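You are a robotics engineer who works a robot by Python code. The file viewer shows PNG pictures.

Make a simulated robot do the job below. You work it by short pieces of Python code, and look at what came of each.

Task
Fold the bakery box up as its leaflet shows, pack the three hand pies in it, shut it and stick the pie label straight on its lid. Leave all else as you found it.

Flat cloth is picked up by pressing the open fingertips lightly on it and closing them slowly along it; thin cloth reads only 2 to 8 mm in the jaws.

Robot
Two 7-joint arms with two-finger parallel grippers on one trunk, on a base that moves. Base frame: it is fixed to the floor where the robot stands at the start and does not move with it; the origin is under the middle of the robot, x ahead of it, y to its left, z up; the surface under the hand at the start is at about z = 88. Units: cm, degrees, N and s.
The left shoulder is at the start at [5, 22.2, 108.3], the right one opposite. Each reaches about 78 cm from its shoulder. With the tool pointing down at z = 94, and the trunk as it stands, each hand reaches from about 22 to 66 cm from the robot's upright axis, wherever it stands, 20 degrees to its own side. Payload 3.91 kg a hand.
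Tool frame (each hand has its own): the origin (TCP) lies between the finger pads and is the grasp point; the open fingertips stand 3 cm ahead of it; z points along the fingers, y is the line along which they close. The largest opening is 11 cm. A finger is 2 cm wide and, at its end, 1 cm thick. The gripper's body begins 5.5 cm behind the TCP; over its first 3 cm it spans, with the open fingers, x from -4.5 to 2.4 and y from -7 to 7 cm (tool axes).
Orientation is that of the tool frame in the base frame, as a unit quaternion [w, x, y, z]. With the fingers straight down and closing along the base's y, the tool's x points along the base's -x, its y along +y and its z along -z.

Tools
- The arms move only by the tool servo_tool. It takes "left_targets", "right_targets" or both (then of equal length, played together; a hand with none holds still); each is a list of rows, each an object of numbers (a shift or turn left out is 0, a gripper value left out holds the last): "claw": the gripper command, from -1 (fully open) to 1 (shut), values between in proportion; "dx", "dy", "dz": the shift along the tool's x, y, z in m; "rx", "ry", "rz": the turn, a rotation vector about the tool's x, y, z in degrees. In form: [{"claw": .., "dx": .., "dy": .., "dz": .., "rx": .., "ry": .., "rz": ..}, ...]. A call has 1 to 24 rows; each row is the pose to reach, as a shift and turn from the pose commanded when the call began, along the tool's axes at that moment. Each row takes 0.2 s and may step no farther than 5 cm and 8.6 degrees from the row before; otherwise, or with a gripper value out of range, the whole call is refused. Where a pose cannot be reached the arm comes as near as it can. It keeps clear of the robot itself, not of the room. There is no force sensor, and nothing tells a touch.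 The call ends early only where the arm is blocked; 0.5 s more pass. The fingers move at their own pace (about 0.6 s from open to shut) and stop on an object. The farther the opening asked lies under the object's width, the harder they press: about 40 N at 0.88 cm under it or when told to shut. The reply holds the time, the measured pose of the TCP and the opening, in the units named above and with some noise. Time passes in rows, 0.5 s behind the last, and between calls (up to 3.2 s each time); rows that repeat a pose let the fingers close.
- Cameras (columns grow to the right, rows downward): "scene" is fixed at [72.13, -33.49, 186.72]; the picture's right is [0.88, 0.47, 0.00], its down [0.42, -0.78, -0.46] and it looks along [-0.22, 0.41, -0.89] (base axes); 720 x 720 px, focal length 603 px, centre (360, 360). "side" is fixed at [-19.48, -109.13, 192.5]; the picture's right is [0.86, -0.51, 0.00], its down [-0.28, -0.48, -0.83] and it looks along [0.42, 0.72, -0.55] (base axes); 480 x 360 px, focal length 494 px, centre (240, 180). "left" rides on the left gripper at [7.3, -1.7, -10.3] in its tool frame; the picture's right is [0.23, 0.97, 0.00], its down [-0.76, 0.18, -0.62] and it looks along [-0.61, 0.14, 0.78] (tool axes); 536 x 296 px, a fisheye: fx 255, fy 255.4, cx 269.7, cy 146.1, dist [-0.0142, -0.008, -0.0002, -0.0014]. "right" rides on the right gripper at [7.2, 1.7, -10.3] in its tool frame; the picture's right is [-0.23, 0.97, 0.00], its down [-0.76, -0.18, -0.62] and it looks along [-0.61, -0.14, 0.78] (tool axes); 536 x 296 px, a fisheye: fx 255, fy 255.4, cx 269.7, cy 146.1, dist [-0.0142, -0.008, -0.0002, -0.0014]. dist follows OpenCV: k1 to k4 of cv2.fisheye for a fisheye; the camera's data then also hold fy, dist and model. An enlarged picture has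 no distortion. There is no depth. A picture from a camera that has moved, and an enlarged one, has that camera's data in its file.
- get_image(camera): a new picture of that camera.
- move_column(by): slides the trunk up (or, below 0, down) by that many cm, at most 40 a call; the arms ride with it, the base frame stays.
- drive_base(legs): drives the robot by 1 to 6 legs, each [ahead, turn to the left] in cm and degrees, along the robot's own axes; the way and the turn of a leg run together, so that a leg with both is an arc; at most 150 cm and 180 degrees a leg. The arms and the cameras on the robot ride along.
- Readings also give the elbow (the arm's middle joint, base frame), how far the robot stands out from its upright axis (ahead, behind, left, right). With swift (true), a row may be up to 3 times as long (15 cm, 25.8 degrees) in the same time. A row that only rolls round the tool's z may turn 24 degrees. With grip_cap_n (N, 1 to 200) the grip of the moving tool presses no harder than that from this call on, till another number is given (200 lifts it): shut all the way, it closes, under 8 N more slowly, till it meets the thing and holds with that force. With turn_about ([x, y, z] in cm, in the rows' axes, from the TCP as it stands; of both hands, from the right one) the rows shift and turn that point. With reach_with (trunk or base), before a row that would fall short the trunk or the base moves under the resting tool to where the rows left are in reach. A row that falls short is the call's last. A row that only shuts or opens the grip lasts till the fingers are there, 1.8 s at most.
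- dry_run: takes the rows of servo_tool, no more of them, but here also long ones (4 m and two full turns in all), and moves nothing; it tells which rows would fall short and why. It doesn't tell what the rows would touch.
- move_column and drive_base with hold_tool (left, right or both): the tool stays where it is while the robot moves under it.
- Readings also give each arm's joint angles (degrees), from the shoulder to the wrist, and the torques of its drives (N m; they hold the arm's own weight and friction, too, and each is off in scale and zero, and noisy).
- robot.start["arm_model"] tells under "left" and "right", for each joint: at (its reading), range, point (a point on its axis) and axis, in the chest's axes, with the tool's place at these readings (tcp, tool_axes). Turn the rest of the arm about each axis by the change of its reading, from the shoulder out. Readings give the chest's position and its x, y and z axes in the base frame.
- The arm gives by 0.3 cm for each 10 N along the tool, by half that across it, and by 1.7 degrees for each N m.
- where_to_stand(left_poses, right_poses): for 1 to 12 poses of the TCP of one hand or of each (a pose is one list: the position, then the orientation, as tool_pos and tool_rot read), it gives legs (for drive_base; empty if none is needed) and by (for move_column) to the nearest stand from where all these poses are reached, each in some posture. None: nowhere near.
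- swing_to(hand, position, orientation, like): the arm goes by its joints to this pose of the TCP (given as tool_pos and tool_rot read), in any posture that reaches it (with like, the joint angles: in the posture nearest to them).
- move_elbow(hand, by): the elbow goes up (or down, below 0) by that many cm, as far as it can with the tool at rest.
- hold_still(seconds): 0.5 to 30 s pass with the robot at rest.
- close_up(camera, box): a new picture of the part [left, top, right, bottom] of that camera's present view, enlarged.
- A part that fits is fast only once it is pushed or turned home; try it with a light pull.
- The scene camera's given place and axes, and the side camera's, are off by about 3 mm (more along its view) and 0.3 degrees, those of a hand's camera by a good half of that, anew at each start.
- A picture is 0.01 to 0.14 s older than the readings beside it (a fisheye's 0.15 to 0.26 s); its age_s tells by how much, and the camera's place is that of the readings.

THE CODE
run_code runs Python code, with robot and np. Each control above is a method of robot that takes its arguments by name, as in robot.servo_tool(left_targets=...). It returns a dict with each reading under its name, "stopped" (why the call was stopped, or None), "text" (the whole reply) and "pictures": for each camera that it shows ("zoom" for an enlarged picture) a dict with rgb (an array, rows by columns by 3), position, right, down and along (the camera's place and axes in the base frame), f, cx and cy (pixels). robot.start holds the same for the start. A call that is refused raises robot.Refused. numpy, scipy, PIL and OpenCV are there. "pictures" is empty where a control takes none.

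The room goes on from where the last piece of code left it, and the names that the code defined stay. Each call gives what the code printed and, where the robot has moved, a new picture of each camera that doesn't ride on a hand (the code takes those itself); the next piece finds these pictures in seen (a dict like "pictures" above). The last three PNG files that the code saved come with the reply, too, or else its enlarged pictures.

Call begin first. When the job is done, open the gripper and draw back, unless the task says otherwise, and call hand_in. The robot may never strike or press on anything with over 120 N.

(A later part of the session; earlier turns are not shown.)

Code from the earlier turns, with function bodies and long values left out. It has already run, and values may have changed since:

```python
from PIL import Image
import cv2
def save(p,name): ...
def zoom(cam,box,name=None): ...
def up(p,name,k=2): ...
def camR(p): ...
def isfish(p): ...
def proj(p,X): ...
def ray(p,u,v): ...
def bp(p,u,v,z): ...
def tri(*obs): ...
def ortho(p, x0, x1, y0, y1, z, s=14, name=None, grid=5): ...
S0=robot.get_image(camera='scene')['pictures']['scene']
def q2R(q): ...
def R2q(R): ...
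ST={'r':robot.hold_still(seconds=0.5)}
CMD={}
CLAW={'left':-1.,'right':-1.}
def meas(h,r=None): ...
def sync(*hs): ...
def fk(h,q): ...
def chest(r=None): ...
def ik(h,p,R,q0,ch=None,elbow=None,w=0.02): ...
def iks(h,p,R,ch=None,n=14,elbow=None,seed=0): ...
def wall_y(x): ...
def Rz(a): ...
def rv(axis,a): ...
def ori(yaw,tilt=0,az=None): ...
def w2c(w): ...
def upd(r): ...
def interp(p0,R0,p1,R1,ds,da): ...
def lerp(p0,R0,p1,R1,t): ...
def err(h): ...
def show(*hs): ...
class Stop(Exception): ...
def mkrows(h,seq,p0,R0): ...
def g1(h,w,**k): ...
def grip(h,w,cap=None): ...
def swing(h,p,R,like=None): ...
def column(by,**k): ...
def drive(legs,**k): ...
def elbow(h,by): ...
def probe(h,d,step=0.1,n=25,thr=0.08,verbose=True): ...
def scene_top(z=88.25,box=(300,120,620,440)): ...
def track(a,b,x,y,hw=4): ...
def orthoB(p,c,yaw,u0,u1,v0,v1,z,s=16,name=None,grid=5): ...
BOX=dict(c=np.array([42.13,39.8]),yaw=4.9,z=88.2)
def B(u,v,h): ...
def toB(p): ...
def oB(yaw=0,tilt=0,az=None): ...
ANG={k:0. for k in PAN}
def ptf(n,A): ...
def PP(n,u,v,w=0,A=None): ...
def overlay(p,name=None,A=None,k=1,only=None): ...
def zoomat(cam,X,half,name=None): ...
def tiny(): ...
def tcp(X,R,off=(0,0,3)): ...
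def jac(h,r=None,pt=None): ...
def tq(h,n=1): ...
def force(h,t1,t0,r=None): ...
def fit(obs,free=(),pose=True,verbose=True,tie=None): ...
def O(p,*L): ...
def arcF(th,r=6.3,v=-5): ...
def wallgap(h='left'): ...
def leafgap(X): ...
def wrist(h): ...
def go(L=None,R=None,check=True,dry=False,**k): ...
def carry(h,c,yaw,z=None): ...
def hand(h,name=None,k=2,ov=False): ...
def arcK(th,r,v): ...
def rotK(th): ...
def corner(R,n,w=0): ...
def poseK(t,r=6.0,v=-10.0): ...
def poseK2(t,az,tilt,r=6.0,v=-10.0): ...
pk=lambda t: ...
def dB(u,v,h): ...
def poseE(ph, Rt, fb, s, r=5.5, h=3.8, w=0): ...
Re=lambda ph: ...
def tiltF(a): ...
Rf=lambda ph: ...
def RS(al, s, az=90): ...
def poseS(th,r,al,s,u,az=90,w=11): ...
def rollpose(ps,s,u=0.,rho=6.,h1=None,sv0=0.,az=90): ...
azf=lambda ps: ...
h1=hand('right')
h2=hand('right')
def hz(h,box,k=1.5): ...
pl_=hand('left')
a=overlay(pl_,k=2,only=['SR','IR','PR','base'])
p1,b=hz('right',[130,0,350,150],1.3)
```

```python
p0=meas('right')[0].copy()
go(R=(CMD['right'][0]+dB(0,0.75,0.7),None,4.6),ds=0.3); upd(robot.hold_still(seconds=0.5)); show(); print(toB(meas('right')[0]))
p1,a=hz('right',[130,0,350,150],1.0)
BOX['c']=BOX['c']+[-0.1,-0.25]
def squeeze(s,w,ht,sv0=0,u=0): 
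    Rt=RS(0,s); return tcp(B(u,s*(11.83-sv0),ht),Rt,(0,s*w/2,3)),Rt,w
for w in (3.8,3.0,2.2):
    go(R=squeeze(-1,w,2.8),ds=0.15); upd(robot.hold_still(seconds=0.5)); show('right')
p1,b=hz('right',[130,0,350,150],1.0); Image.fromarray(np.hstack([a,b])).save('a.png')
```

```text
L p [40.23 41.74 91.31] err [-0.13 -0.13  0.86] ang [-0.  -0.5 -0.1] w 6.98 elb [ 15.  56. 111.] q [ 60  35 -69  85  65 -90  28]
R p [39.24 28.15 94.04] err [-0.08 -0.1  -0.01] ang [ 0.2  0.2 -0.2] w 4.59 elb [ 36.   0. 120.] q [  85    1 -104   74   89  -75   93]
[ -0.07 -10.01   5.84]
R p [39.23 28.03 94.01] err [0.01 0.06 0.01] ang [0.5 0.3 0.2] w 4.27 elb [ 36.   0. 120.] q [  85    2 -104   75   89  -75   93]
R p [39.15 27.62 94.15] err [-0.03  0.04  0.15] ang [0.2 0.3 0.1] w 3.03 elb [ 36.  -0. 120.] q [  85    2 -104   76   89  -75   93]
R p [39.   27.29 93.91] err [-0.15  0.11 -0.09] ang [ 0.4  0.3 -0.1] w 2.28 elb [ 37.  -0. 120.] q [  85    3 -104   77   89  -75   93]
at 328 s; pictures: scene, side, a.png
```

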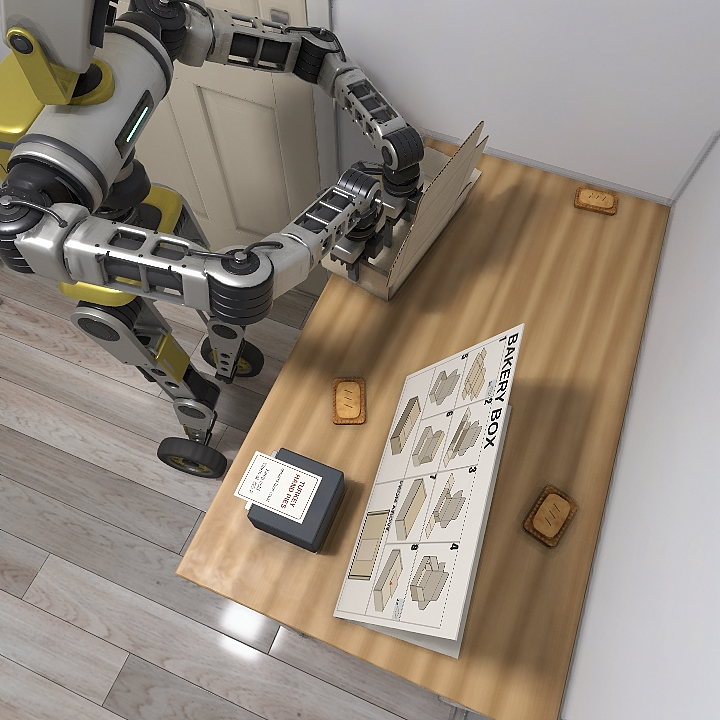

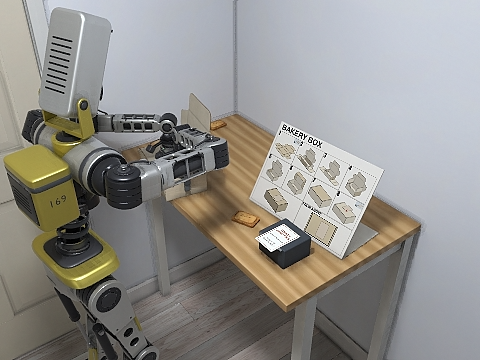

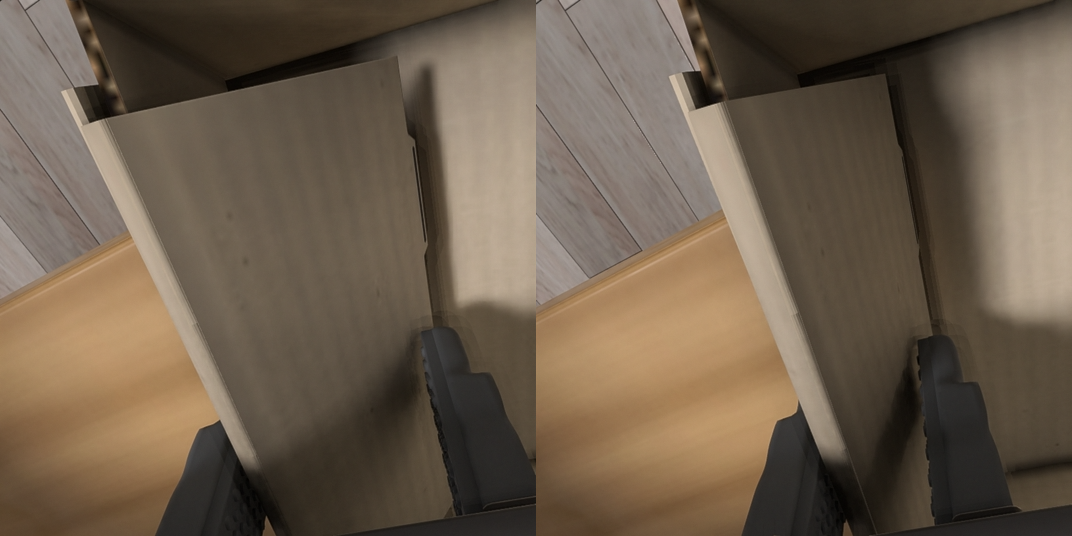

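```python
for w,cap in ((1.6,20),(1.0,20),(0.4,28)):
    p,Rt,_=squeeze(-1,max(w,0.9),2.8); go(R=(p,Rt,w),ds=0.15,cap=cap); upd(robot.hold_still(seconds=0.7)); show('right')
p1,a=hz('right',[130,0,350,150],1.0)
go(R=(None,None,3.0),ds=0.3); upd(robot.hold_still(seconds=1)); show()
p1,b=hz('right',[130,0,350,150],1.0); Image.fromarray(np.hstack([a,b])).save('a.png'); hand('left','b.png');
```

```text
R p [39.01 26.85 93.93] err [-0.11 -0.03 -0.07] ang [0.4 0.3 0.1] w 1.56 elb [ 37.  -1. 120.] q [  85    4 -104   77   89  -75   93]
R p [39.03 26.61 93.91] err [-0.07  0.03 -0.09] ang [ 0.4  0.2 -0.3] w 1.07 elb [ 37.  -1. 120.] q [  85    4 -104   78   88  -75   94]
R p [39.07 26.62 93.84] err [-0.02  0.09 -0.16] ang [ 0.   0.1 -0.2] w 0.86 elb [ 37.  -1. 120.] q [  85    4 -104   78   88  -75   94]
L p [40.24 41.73 91.31] err [-0.12 -0.14  0.86] ang [-0.  -0.5 -0. ] w 6.97 elb [ 15.  56. 111.] q [ 60  35 -69  85  65 -90  28]
R p [39.22 26.5  93.95] err [ 0.13 -0.03 -0.05] ang [ 0.5  0.2 -0.2] w 2.97 elb [ 37.  -1. 120.] q [  85    5 -104   79   88  -75   94]
at 334 s; pictures: scene, side, a.png, b.png
```

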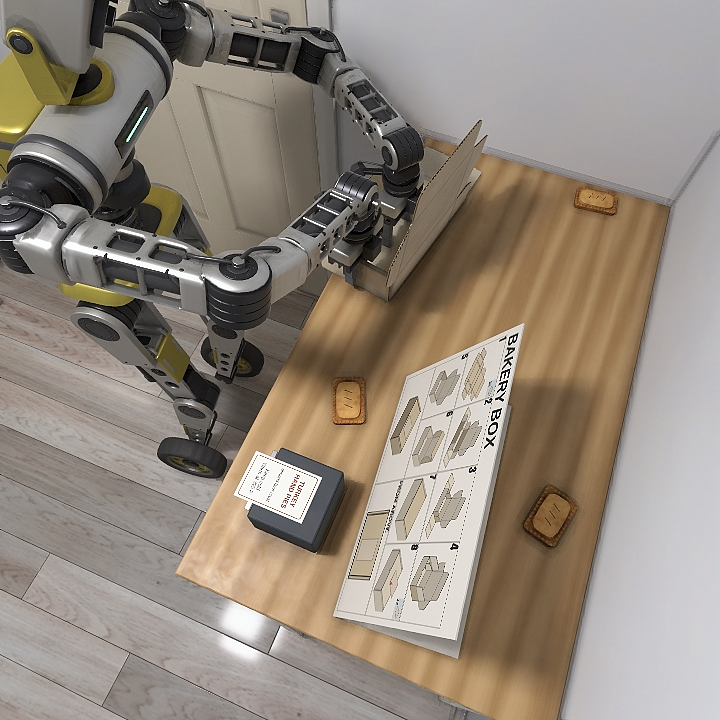

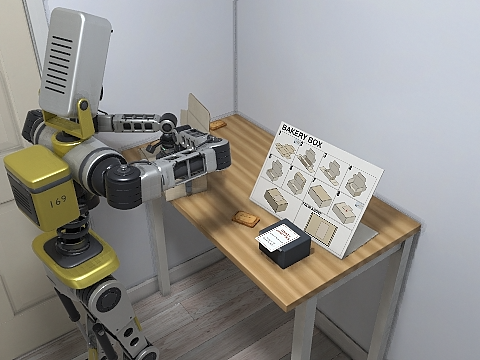

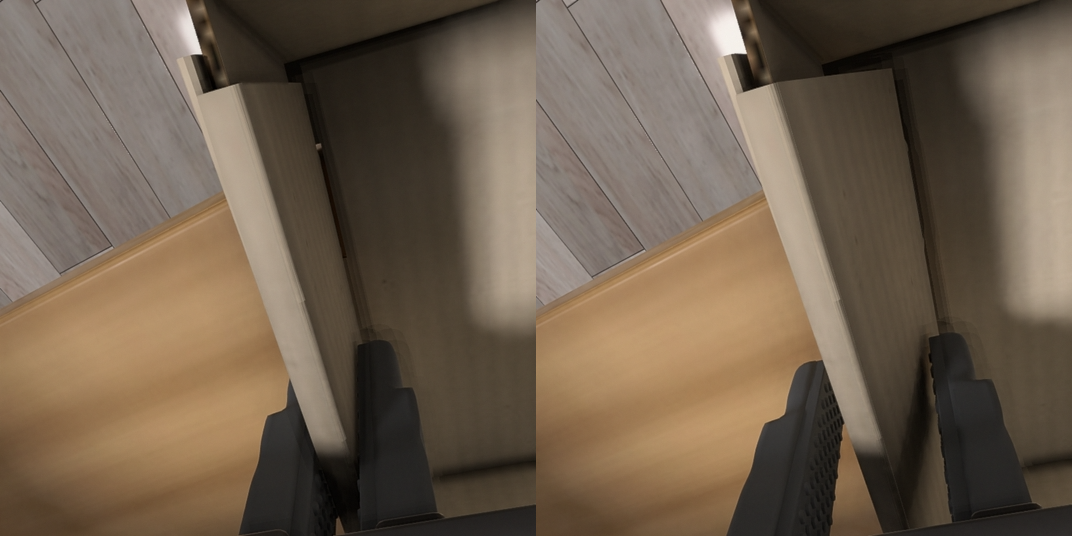

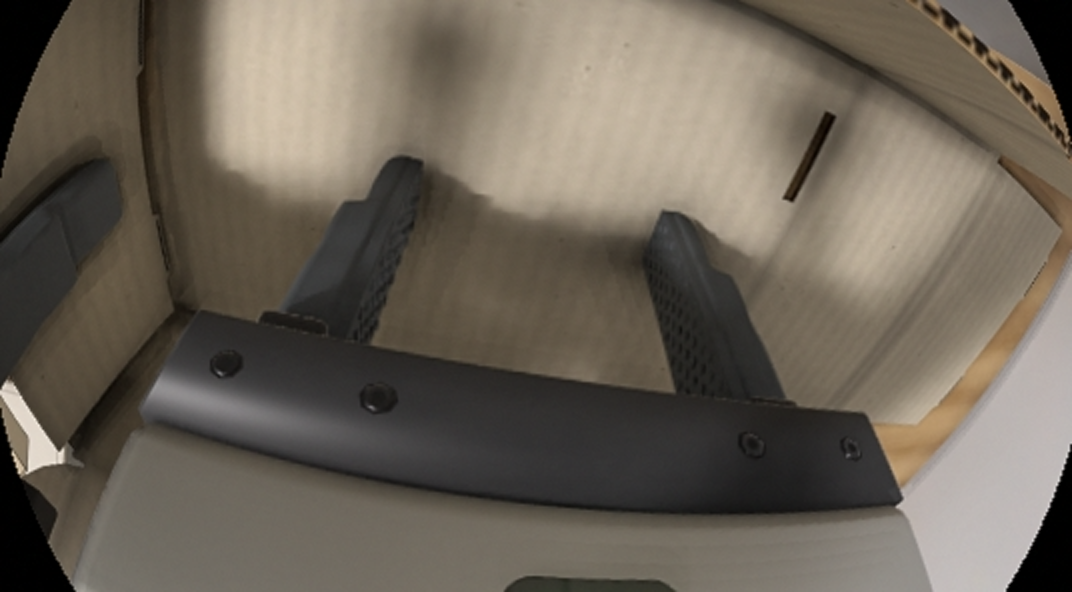

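```python
def views():
    a=hz('left',[25,0,135,110],1.0)[1]; b=hz('right',[205,10,285,90],1.0)[1]; c=cv2.resize(zoomat('scene',B(6.5,-11.5,7),16)['rgb'].astype(np.uint8),(536,536),interpolation=cv2.INTER_AREA)
    f=lambda x: np.clip(255*(x/255.)**0.65,0,255).astype(np.uint8)
    return np.hstack([f(a),f(b),c])
A1=views()
p,Rt,_=squeeze(-1,0.9,2.0); go(R=(p,Rt,3.0),ds=0.3); go(R=(p,Rt,0.4),ds=0.15,cap=28); upd(robot.hold_still(seconds=1)); show('right')
A2=views(); Image.fromarray(np.vstack([A1,A2])).save('a.png')
```

```text
R p [38.97 26.64 93.1 ] err [-0.12  0.11 -0.1 ] ang [-0.1  0.2 -0.1] w 0.83 elb [ 37.  -1. 120.] q [  84    4 -104   78   88  -75   94]
at 337 s; pictures: scene, side, a.png
```

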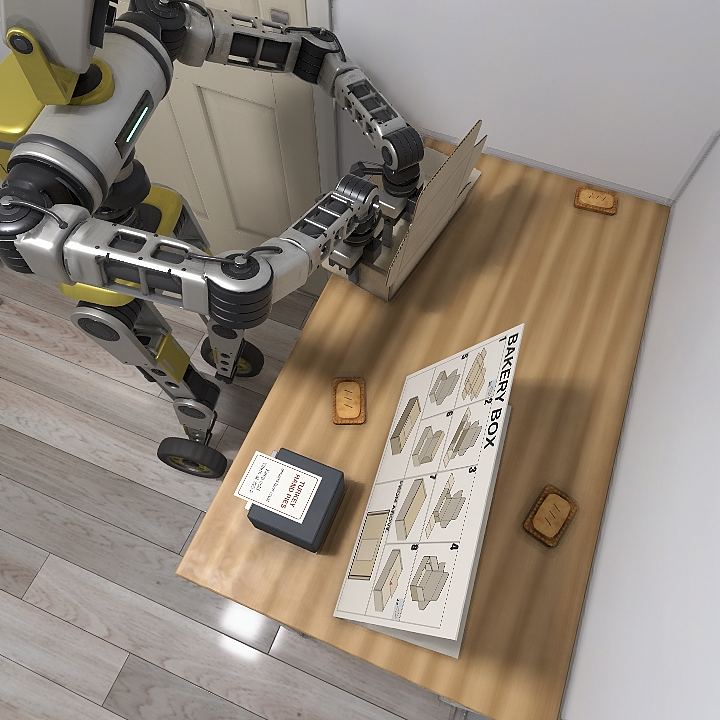

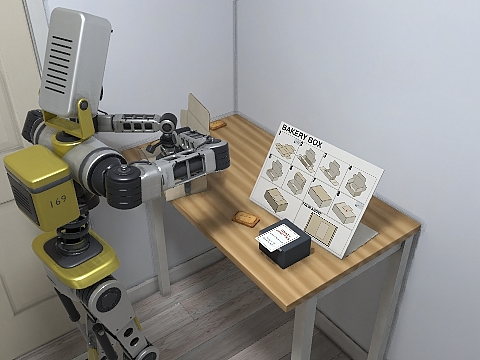

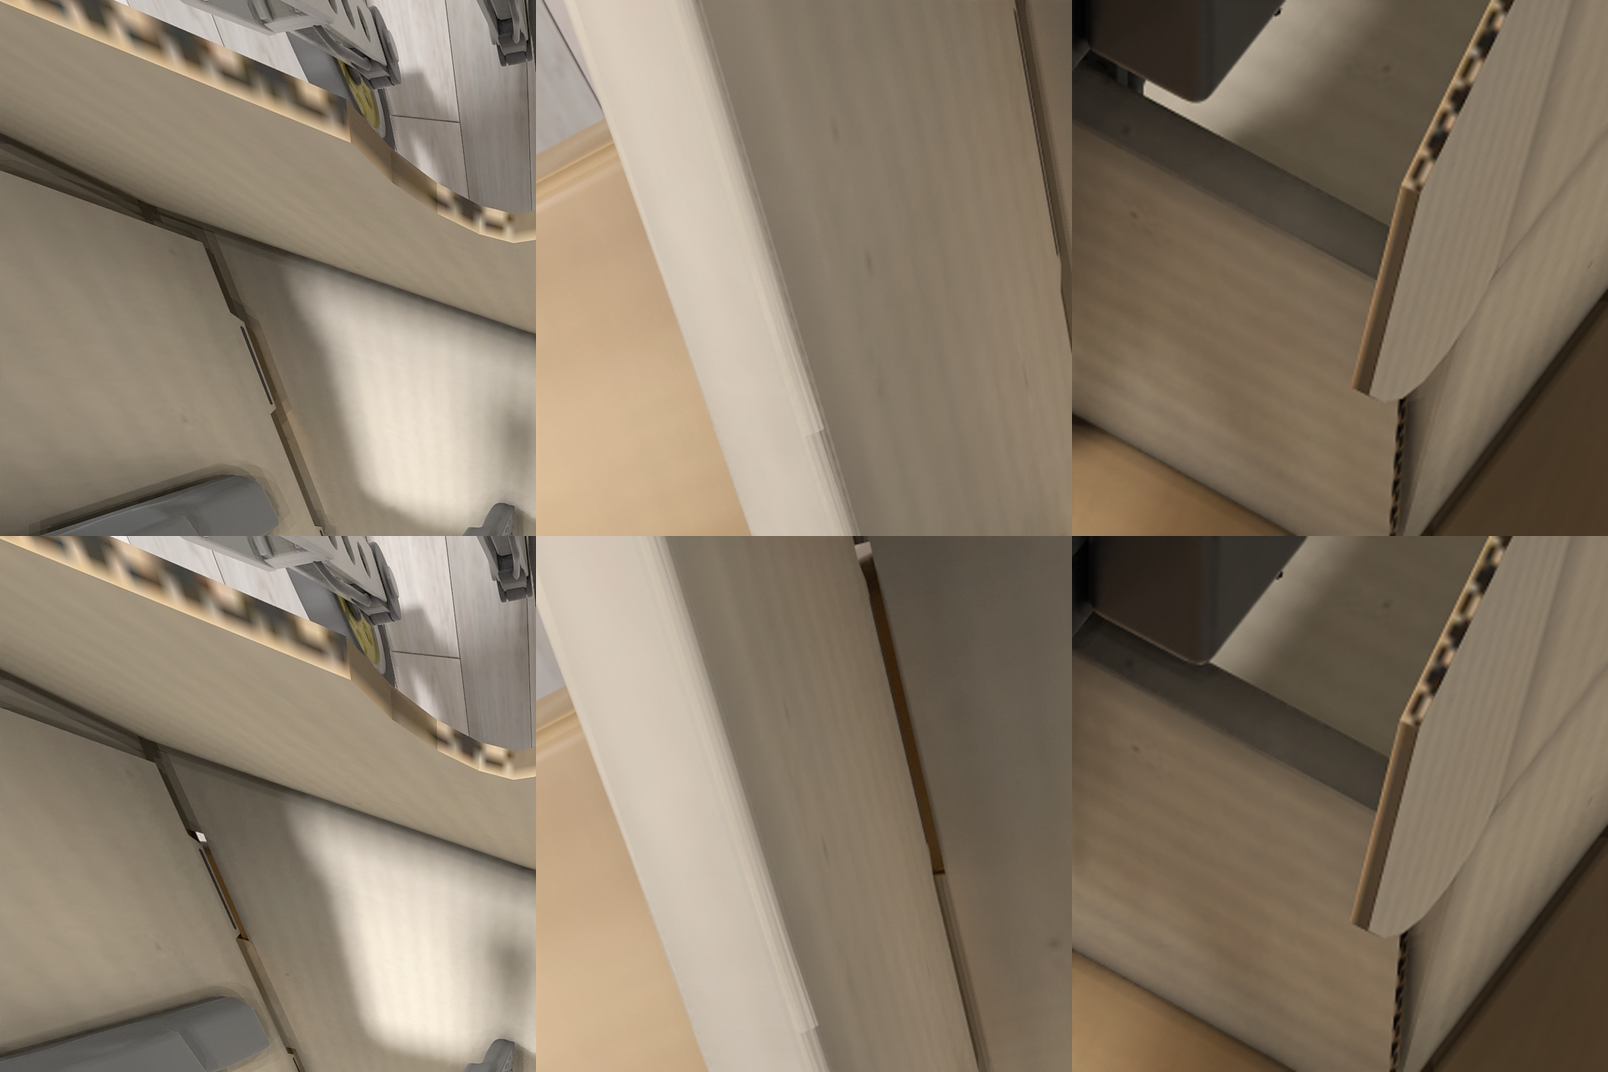

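```python
vmid=toB(meas('right')[0])[1]; print(vmid)
Rt=oB(0,25,0)
PALM=(2.4,0,-5.5)
go(R=(None,None,1.8),ds=0.3)
pp=tcp(B(-1,vmid-0.1,9.3),Rt,PALM); print(toB(pp+Rt@[1,0,3]))
go(R=(pp,Rt,1.8),ds=0.4,da=3); go(R=(None,None,1.05),cap=10); upd(robot.hold_still(seconds=0.7)); show()
for i in range(9):
    go(R=(CMD['right'][0]-[0,0,0.25],None),ds=0.25); p,R=meas('right'); e=err('right')[0][2]
    print(round(toB(p+R@PALM)[2],2),round(toB(p+R@[1,0,3])[2],2),round(e,2),ST['r']['right_gripper_width'],np.array(ST['r']['right_joint torques']))
    if e>0.85: break
def gam(x): return np.clip(255*(x/255.)**0.65,0,255).astype(np.uint8)
a=gam(hz('left',[25,0,135,110],1.0)[1]); c=cv2.resize(zoomat('scene',B(0,-11.5,7),45)['rgb'].astype(np.uint8),(536,536),interpolation=cv2.INTER_AREA)
Image.fromarray(np.hstack([a,c])).save('a.png')
```

```text
-11.280961744821429
[  3.86 -11.38   2.19]
L p [40.24 41.73 91.31] err [-0.12 -0.14  0.86] ang [-0.  -0.5 -0. ] w 6.98 elb [ 15.  56. 111.] q [ 60  35 -69  86  66 -90  28]
R p [42.57 26.18 93.48] err [-0.01 -0.04 -0.05] ang [0.1 0.3 0.2] w 1.1 elb [ 36.   1. 123.] q [  91    1 -115   85   68  -73  112]
9.02 1.9 -0.04 1.05 [11.62  0.47  4.12 -1.17 -0.32 -0.4   0.  ]
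8.73 1.61 -0.08 1.05 [11.72  0.25  3.75 -1.15 -0.25 -0.43  0.03]
8.49 1.37 -0.07 1.06 [11.57  0.65  3.51 -1.04 -0.06 -0.7  -0.03]
8.26 1.14 -0.05 1.04 [10.9   0.57  3.8  -0.38  0.06 -0.45 -0.04]
8.19 1.05 0.11 1.04 [10.09  1.06  3.1  -1.18 -0.09 -0.34 -0.06]
8.19 1.04 0.35 1.03 [ 9.84  0.51  3.29 -1.19 -0.38  0.23 -0.03]
8.14 0.99 0.55 1.03 [ 7.94  0.38  1.88 -0.72 -0.08 -0.09  0.01]
7.95 0.76 0.58 1.03 [ 7.21 -0.1   1.53 -1.76 -0.22  0.27 -0.01]
8.06 0.86 0.93 1.04 [ 4.85 -0.06  0.4  -0.62  0.25  0.41 -0.03]
at 346 s; pictures: scene, side, a.png
```

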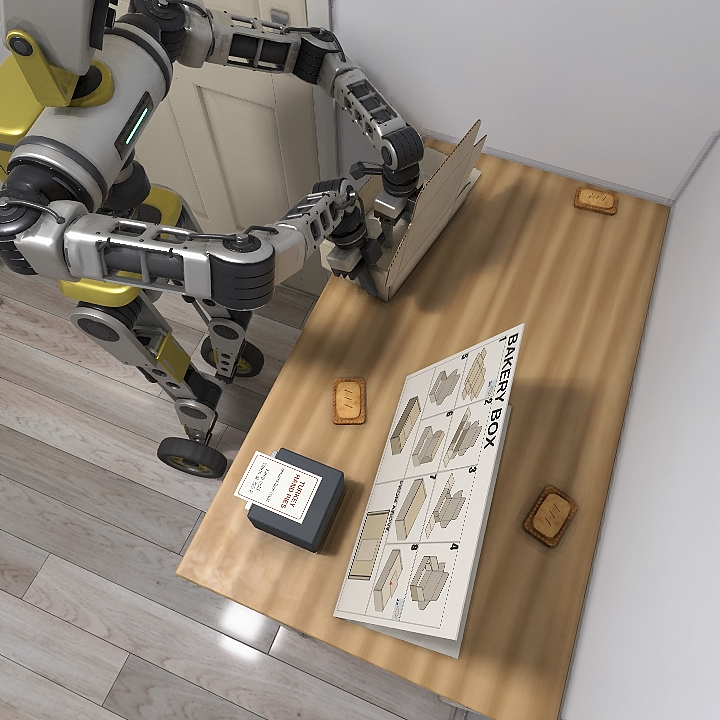

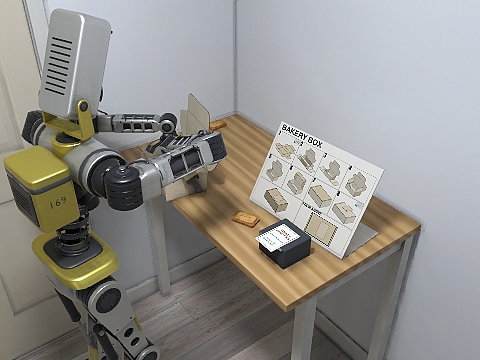

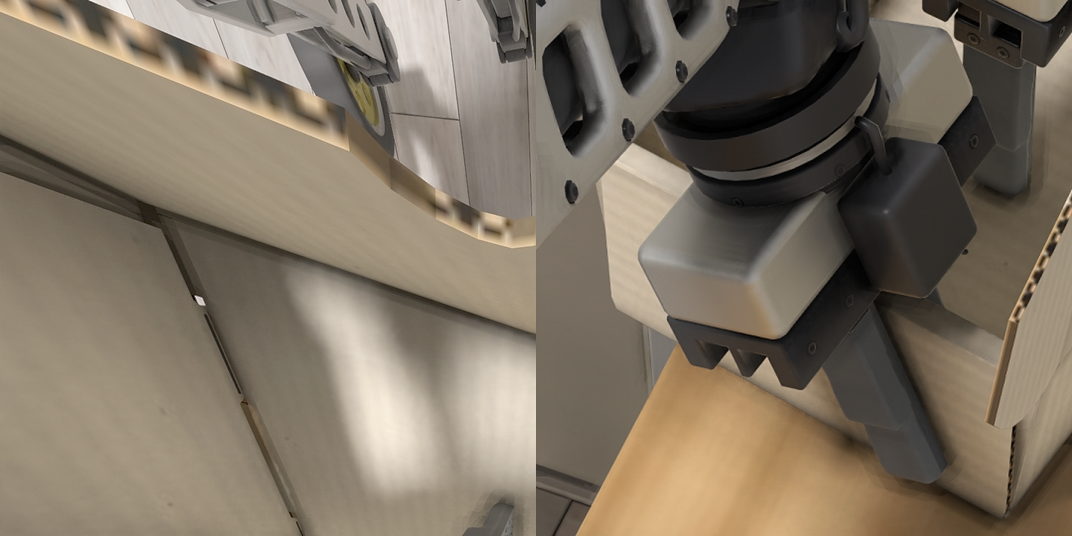

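```python
for i in range(2):
    go(R=(CMD['right'][0]-[0,0,0.13],None),ds=0.25,check=False) if False else None
def press(h,dz,step=0.25):
    n=int(np.ceil(abs(dz)/step)); p0,R0=CMD[h]
    rows=mkrows(h,[(p0-np.array([0,0,dz*(k+1)/n]),R0,CLAW[h]) for k in range(n)],p0,R0)
    r=upd(robot.servo_tool(**{h+'_targets':rows})); CMD[h]=(p0-np.array([0,0,dz]),R0)
    if r['stopped']: print('STOPPED',r['stopped']); sync(h)
press('right',0.45); p,R=meas('right'); print(round(toB(p+R@PALM)[2],2),err('right'),np.array(ST['r']['right_joint torques']))
upd(robot.hold_still(seconds=8)); a=gam(hz('left',[45,40,105,100],1.0)[1])
CLAW['right']=w2c(3.0); press('right',-0.3,0.1); upd(robot.hold_still(seconds=1)); b=gam(hz('left',[45,40,105,100],1.0)[1]); show('right')
press('right',-2.5,0.4); upd(robot.hold_still(seconds=2)); c=gam(hz('left',[45,40,105,100],1.0)[1]); show()
Image.fromarray(np.hstack([a,b,c])).save('a.png')
```

```text
7.75 (array([-0.31,  0.15,  1.05]), array([0.45, 1.3 , 0.03])) [ 3.13 -0.65 -0.84 -0.46  0.38  0.64 -0.09]
R p [42.32 26.39 91.98] err [-0.26  0.17  0.85] ang [0.5 1.1 0.2] w 2.95 elb [ 36.   1. 122.] q [  88    0 -115   84   67  -72  112]
L p [40.23 41.74 91.31] err [-0.13 -0.13  0.86] ang [-0.  -0.3 -0. ] w 6.98 elb [ 15.  56. 111.] q [ 60  35 -69  86  66 -90  28]
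R p [42.42 26.21 93.58] err [-0.16 -0.01 -0.05] ang [0.  0.3 0.2] w 2.95 elb [ 36.   0. 122.] q [  90    1 -114   85   67  -74  112]
at 361 s; pictures: scene, side, a.png
```

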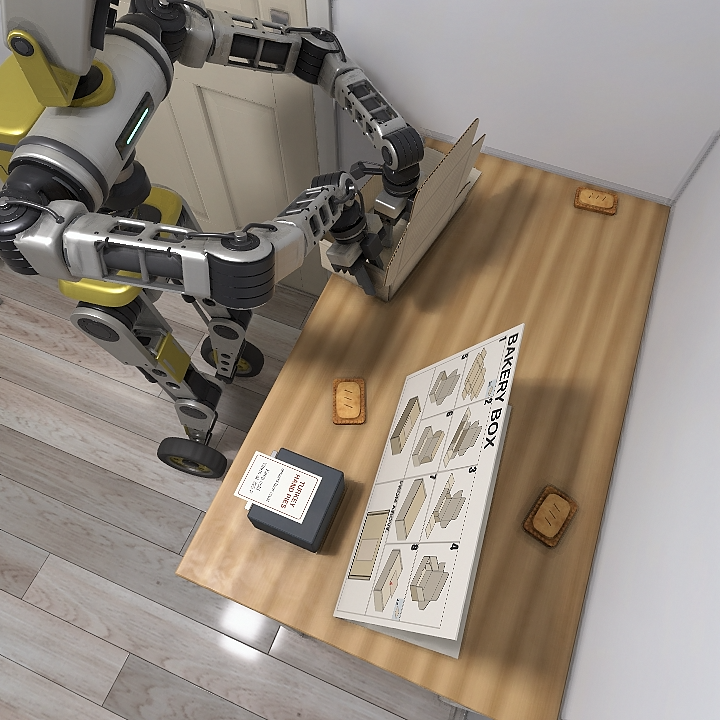

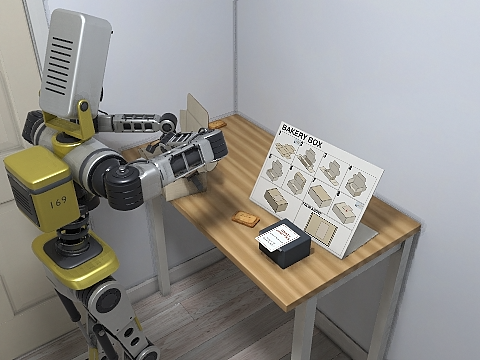

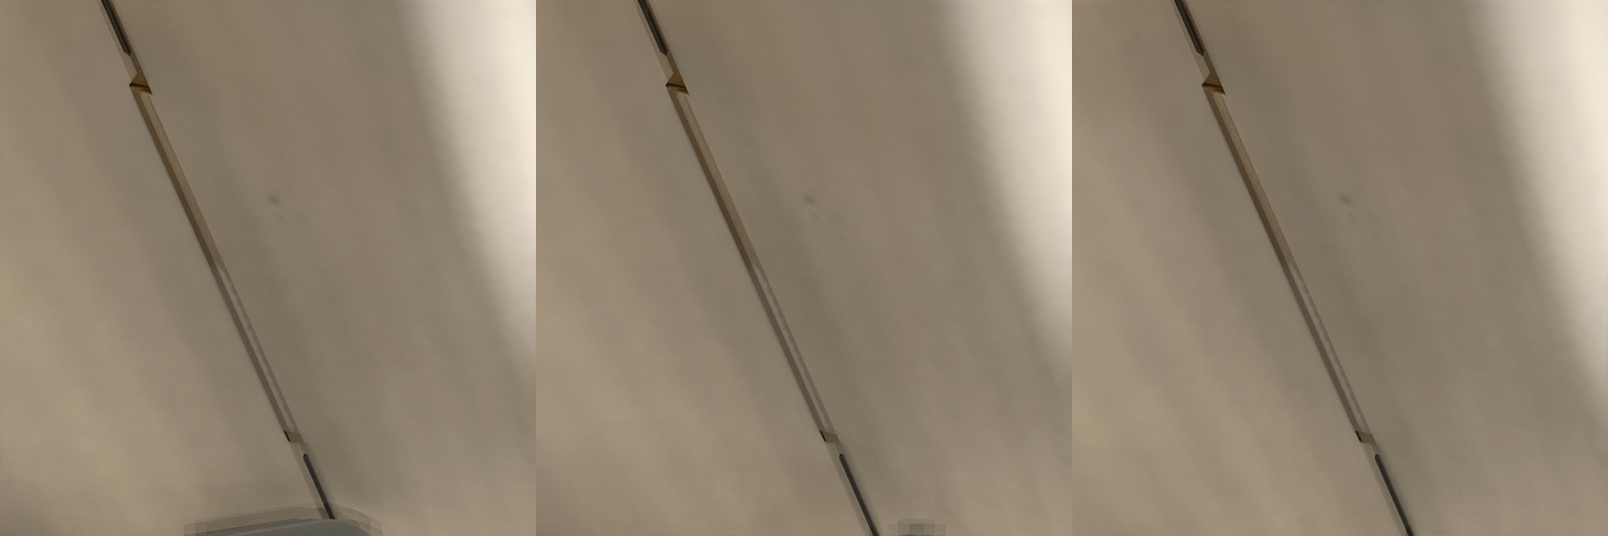

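```python
go(R=(CMD['right'][0]+[-1.5,0,8],None),ds=1.5)
go(R=(np.array([38,4,106.]),ori(5,22))); show('right')
ANG.update(SR=90,PR=90,IR=90,FER=90,KER=90,K=87,F=86)
Za=zoomat('scene',B(0,-2,8),120); overlay(Za,'a.png'); 
```

```text
R p [ 37.74   4.14 106.1 ] err [-0.26  0.14  0.1 ] ang [0.1 0.2 0. ] w 2.95 elb [ 32. -25. 129.] q [ 112   51 -110  136   76  -79   95]
at 366 s; pictures: scene, side, a.png
```

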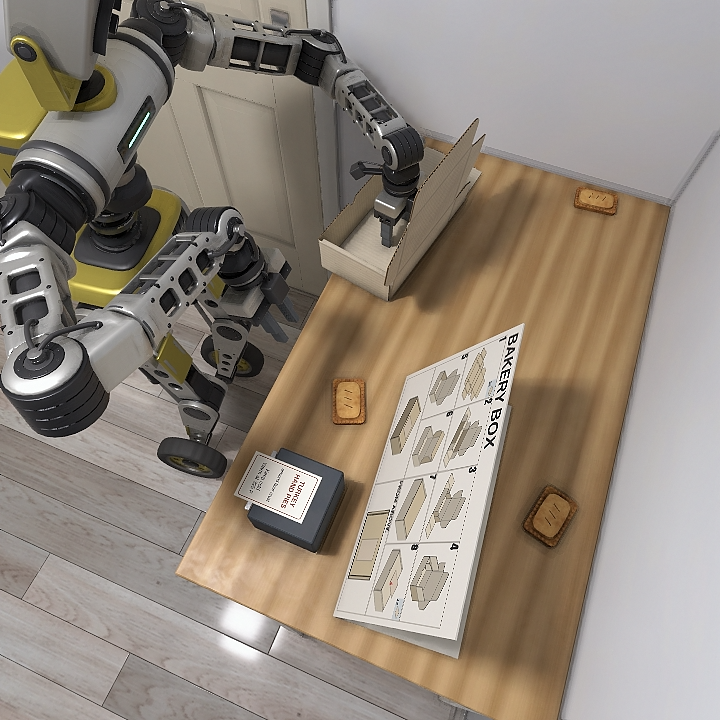

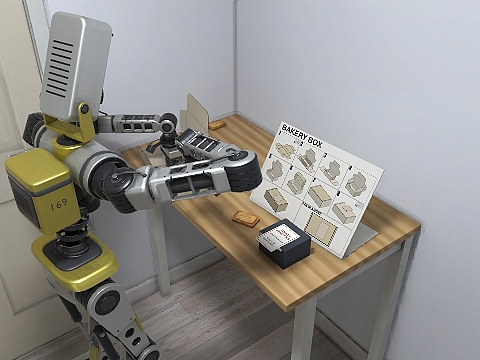

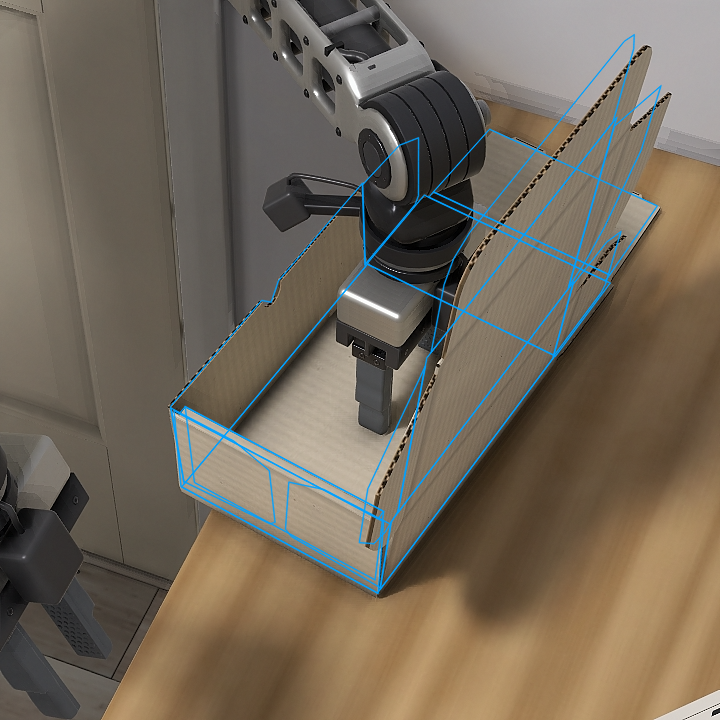

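```python
BOX['c']=BOX['c']+[0.0,-0.15]
press('left',-1.5,0.4)
go(L=[(B(-1,3,13),None,4),(B(-7.9,-3,13),oB(-90))],da=8); show('left'); print(wallgap())
go(L=(B(-7.9,-3,6.2),None),ds=1.2); grip('left',0,cap=20); upd(robot.hold_still(seconds=0.7)); show('left')
BOX['c']=BOX['c']+dB(-0.2,0,0)[:2]
c0=BOX['c'].copy(); y0=BOX['yaw']; c1=np.array([48,31.]); y1=66; way=[]
for t in np.linspace(0.1,1,10):
    c=c0+(c1-c0)*min(1,t*1.5); y=y0+(y1-y0)*t; way.append(carry('left',c,y,88.4))
    tip=np.array([*c,0])+Rz(y)@[7.1,28.4,0]; print(round(70.3+0.1*(tip[0]-29.8)-tip[1],1),end=' ')
go(L=way,ds=1.0,da=3.5); BOX.update(c=c1,yaw=y1); go(L=(CMD['left'][0]-[0,0,0.2],None)); show('left')
grip('left',3.5); go(L=(CMD['left'][0]+[0,0,9],None)); 
Za=zoomat('scene',B(0,3,8),150); overlay(Za,'a.png'); 
```

```text
L p [ 31.76  35.42 101.13] err [-0.19  0.   -0.07] ang [ 0.1 -0.1 -0.2] w 4.0 elb [ 14.  58. 114.] q [  69   40  -70  115   78 -102  -39]
5.125999999999998
L p [31.88 35.34 94.42] err [-0.07 -0.08  0.02] ang [-0.  -0.2  0. ] w 0.28 elb [ 13.  57. 112.] q [ 63  40 -75 112  70 -94 -41]
6.7 6.9 7.6 8.7 10.3 12.4 14.4 16.2 18.3 20.8 L p [47.68 22.67 94.66] err [ 0.07 -0.08  0.26] ang [ 0.3 -0.1 -0. ] w 0.28 elb [ 25.  40. 112.] q [ 68   0 -70  59  61 -95  16]
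at 384 s; pictures: scene, side, a.png
```

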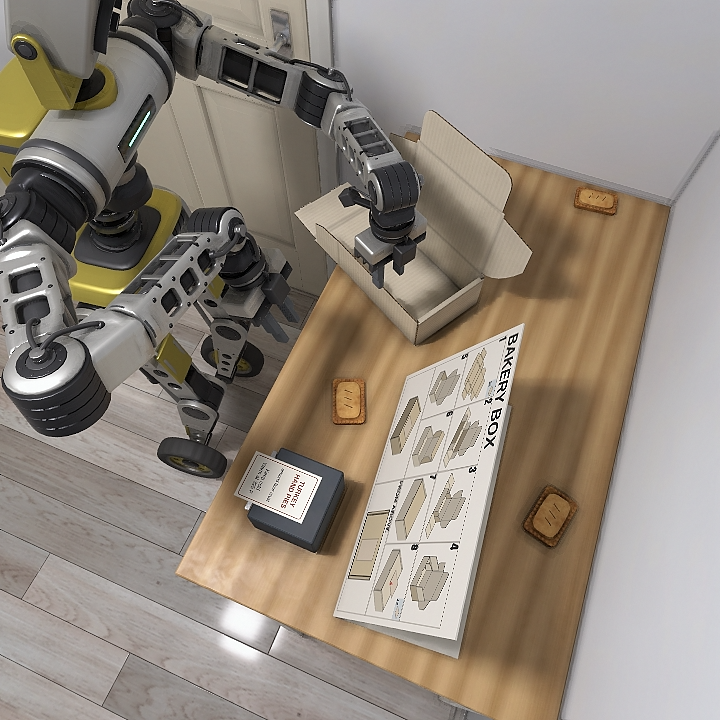

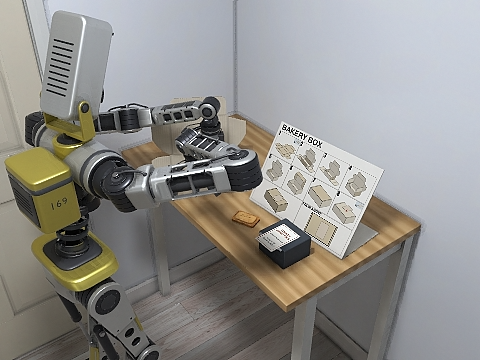

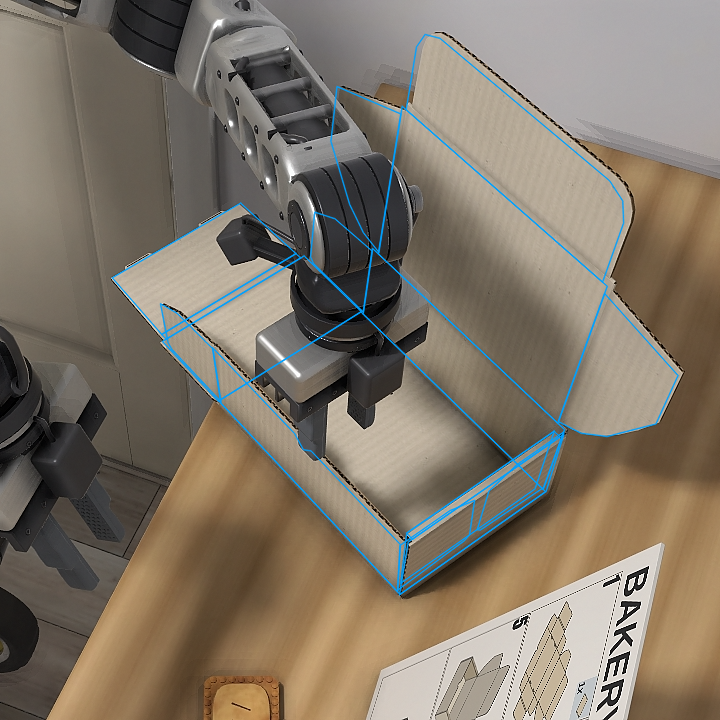

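```python
print(bp(S0,62,225,0),bp(S0,10,280,0))
def RF(x,y,z):
    X,Y,H=ST['r']['robot x, y, heading']; return np.array([X,Y,0])+Rz(H)@np.array([x,y,z],float)
def hd(): return ST['r']['robot x, y, heading'][2]
def rrel(p):
    X,Y,H=ST['r']['robot x, y, heading']; return Rz(H).T@(np.asarray(p)-[X,Y,0])
go(R=(RF(36,-17,106),ori(hd(),20)))
go(L=(RF(38,12,106),ori(hd(),20),0)); show(); print(rrel(ST['r']['left_elbow']),wallgap())
drive([[-14,0]]); print(wallgap())
drive([[0,-64],[21.5,0],[0,96]]); show()
```

```text
[-105.47   49.45   -0.  ] [-105.02   19.92    0.  ]
L p [ 31.56  32.79 105.8 ] err [ 0.12 -0.15 -0.2 ] ang [ 0.2 -0.3  0. ] w 0.0 elb [ 16.  58. 117.] q [  77   40  -73  130   67 -102   84]
R p [ 36.37   4.36 105.97] err [-0.1   0.05 -0.03] ang [-0.1  0.  -0.2] w 2.95 elb [ 31. -26. 129.] q [ 114   53 -110  138   78  -77   86]
[ 28.56  39.76 116.88] 5.261000000000003
None [-15.75, 9.04, 14.0] [40.0, 29.3, 46.3, 51.4]
6.891999999999996
None [-1.84, -7.72, 49.7] [40.0, 29.3, 46.3, 51.3]
L p [ 13.84  28.58 105.83] err [0. 0. 0.] ang [0. 0. 0.] w 0.0 elb [-14.  40. 117.] q [  77   40  -72  130   67 -102   84]
R p [ 34.45   8.15 106.03] err [0. 0. 0.] ang [0. 0. 0.] w 2.95 elb [ 47. -19. 130.] q [ 113   53 -110  138   78  -77   86]
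at 398 s; pictures: scene, side
```

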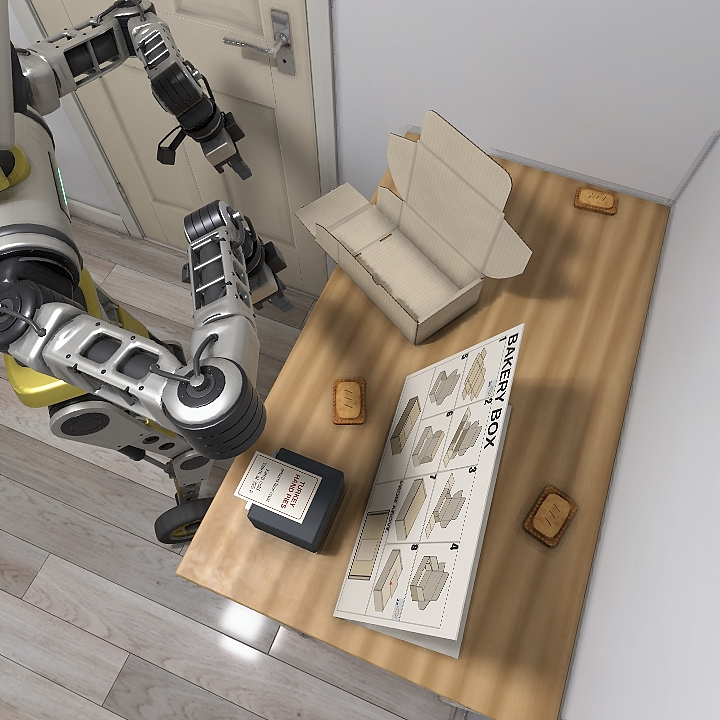

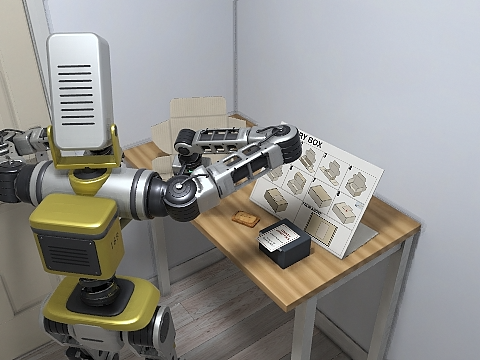

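```python
Zc=zoomat('scene',B(0,3,8),150); save(Zc,'a.png')
drive([[14,0]]); show()
```

```text
None [7.14, 2.54, 50.0] [40.1, 29.3, 46.3, 51.4]
L p [ 22.7   39.06 105.83] err [0. 0. 0.] ang [0. 0. 0.] w 0.0 elb [ -5.  50. 117.] q [  77   40  -72  130   67 -102   84]
R p [ 43.28  18.93 105.99] err [0. 0. 0.] ang [0. 0. 0.] w 2.95 elb [ 56.  -9. 129.] q [ 113   53 -110  138   78  -77   86]
at 399 s; pictures: scene, side, a.png
```

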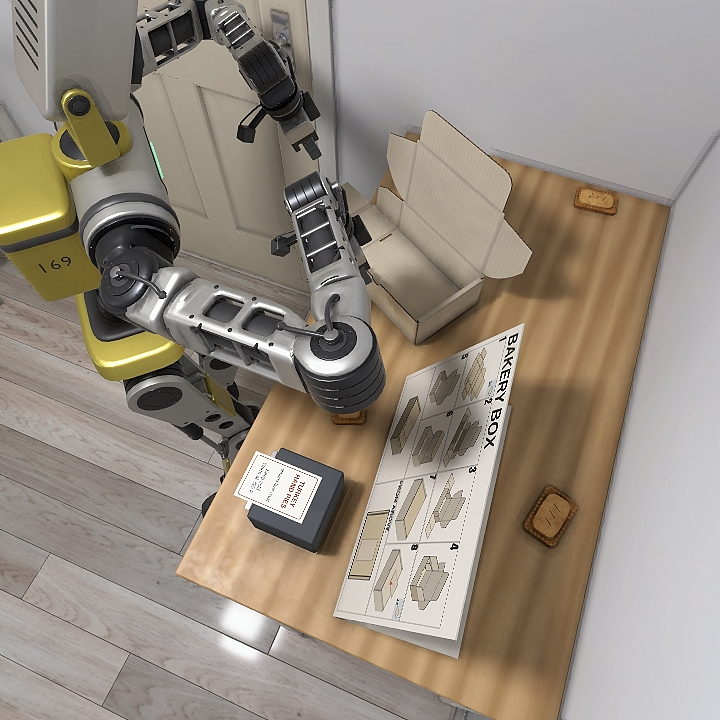

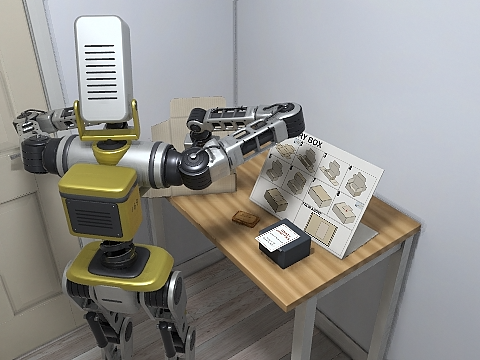

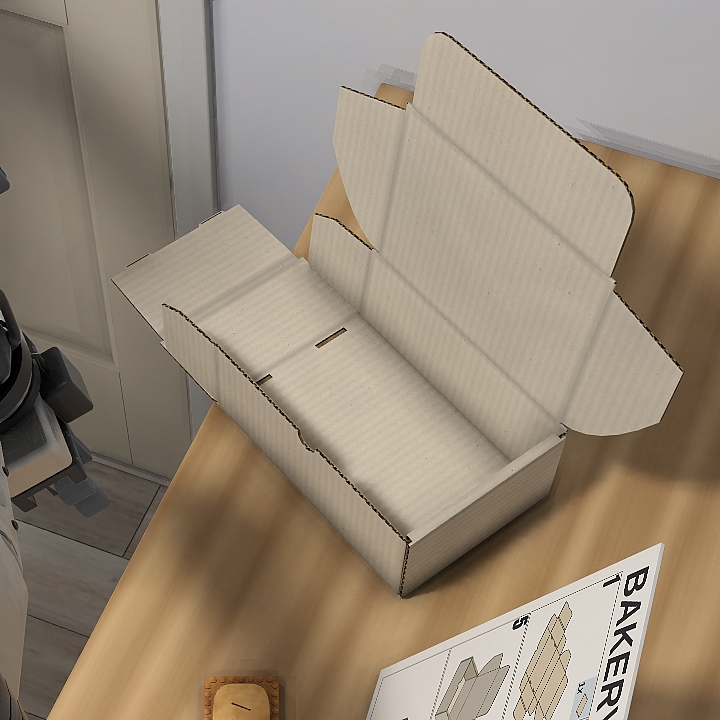

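```python
fit(O(Zc,('base',4.05,11.15,331,338),('IL',7.1,28.05,240,205),('IL',-7.1,28.05,111,278),('base',-7.7,-11.7,402,596),('base',7.7,-11.7,548,495),('FEL',-13.7,18.75,163,305),('KEL',13.7,18.75,314,213),('WL',27.4,17.7,341,87),('WR',27.4,-17.7,683,371),('lid',30.5,-10.65,612,281),('F',-15.45,-11.4,407,541)),['F','K','lid','WR'])
elbow('right',-14)
go(R=[(B(-4,-4.3,17),oB(0,8),7),(B(0.3,-4.3,14),oB(0)),(B(0.3,-4.3,4.2),None)]); show('right')
press('right',1.2); show('right'); press('right',0.65); show('right')
ReL=lambda ph: oB(np.interp(ph,[0,128],[-4,3]),58,-np.interp(ph,[0,128],[94,87]))
RfL=lambda ph: oB(np.interp(ph,[0,128],[20,0]),38,-np.interp(ph,[0,128],[45,90]))
w1=[(tcp(B(2,26,12),oB(0,45,-70)),oB(0,45,-70)),(tcp(B(11,22,8),ReL(0)),ReL(0)),(tcp(B(11,17.3,2.6),ReL(0)),ReL(0))]
go(L=w1+[poseE(p,ReL(p),1,1,h=2.5,r=5.8) for p in range(-5,131,10)],dry=True)
q=ST['r']['left_joint angles']
for p,R in w1+[poseE(128,ReL(128),1,1,h=2.5)]:
    q,e,el=ik('left',p,R,q); print(p,p-19*R[:,2],q.round(),round(e,2),el.round())
tiny()
```

```text
c [48.07 30.92] yaw 66.4 {'F': np.float64(89.5), 'K': np.float64(86.5), 'lid': np.float64(-1.8), 'WR': np.float64(-8.7)} res [1. 1. 2. 1. 3. 1. 0. 2. 2. 3. 1.]
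None
R p [ 43.29  18.94 106.  ] err [0.01 0.01 0.01] ang [-0.1 -0.  -0.1] w 2.95 elb [ 56.  -8. 116.] q [  68   51  -63  138   68 -103   78]
R p [52.04 29.5  92.49] err [-0.09  0.03  0.09] ang [ 0.2 -0.   0.1] w 6.96 elb [ 54.   0. 111.] q [ 64  33 -71  85  68 -92  31]
R p [51.93 29.38 91.28] err [-0.2  -0.09  0.08] ang [ 0.2 -0.   0.1] w 6.96 elb [ 54.   1. 111.] q [ 64  34 -73  84  68 -90  31]
R p [51.96 29.35 91.27] err [-0.17 -0.12  0.72] ang [ 0.2 -0.1  0.1] w 6.96 elb [ 54.   0. 112.] q [ 64  33 -73  84  68 -89  31]
dry: every row is in reach
[ 22.94  43.32 102.32] [  9.53  44.17 115.76] [ 57.  66. -67. 128.  70. -47.  78.] 0.0 [-19.  47. 115.]
[30.07 51.   97.79] [ 15.8   58.48 107.86] [ 46.  43. -50.  84. 108. -58.  27.] 0.0 [-10.  46. 107.]
[34.38 49.12 92.39] [ 20.11  56.59 102.46] [ 45.  34. -53.  75. 105. -54.  23.] 0.0 [ -6.  45. 105.]
[38.71 37.33 92.29] [ 23.63  43.01 102.36] [ 36.  27. -54.  95.  71. -43.  59.] 0.0 [ -5.  41. 101.]
at 407 s; pictures: scene, side, t.png
```

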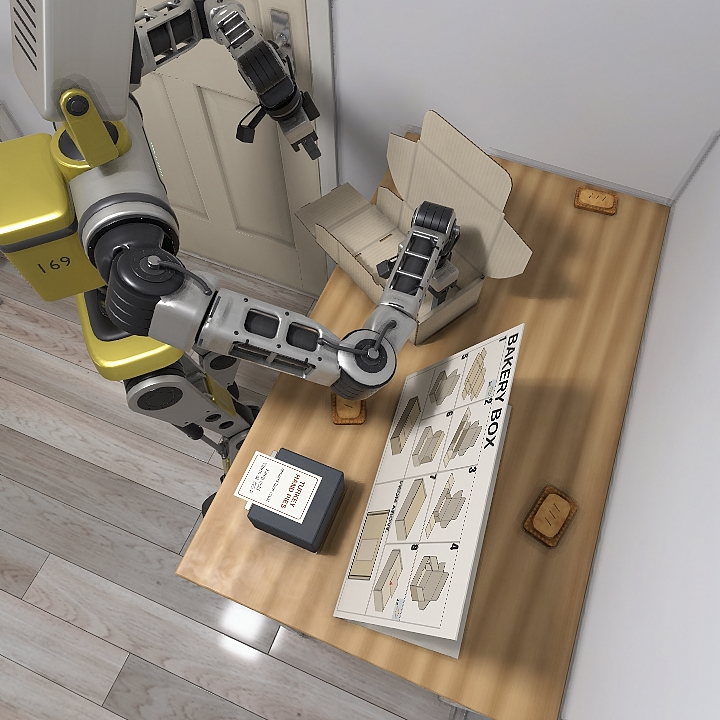

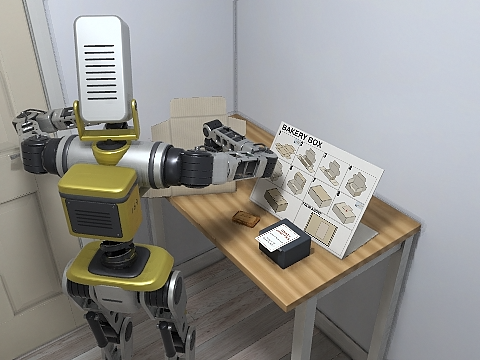

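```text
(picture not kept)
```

```python
w1[1]=(tcp(B(11,20.5,7),ReL(0)),ReL(0))
go(L=w1[0]); go(L=w1[1],ds=2); show('left'); go(L=w1[2],ds=1); show('left')
go(L=[poseE(p,ReL(p),1,1,h=2.5,r=5.8) for p in range(-5,46,5)],ds=0.6); show()
ANG['KEL']=45; overlay(zoomat('scene',B(0,10,5),100),'a.png');
```

```text
L p [31.44 50.36 96.81] err [-0.01 -0.04  0.02] ang [ 0.3 -0.1 -0.3] w 0.0 elb [ -9.  47. 108.] q [ 49  43 -56  82 110 -55  26]
L p [34.39 49.21 92.15] err [ 0.01  0.09 -0.24] ang [ 0.1  0.1 -0.5] w 0.0 elb [ -6.  46. 106.] q [ 48  36 -59  75 110 -51  22]
L p [32.84 42.84 92.26] err [-0.07  0.05 -0.03] ang [ 0.2 -0.2  0. ] w 0.0 elb [-10.  46. 106.] q [ 43  42 -63  94  99 -39  38]
R p [51.96 29.37 91.27] err [-0.17 -0.1   0.72] ang [ 0.2 -0.   0.1] w 6.96 elb [ 54.   0. 111.] q [ 64  34 -73  84  68 -90  31]
at 416 s; pictures: scene, side, a.png
```

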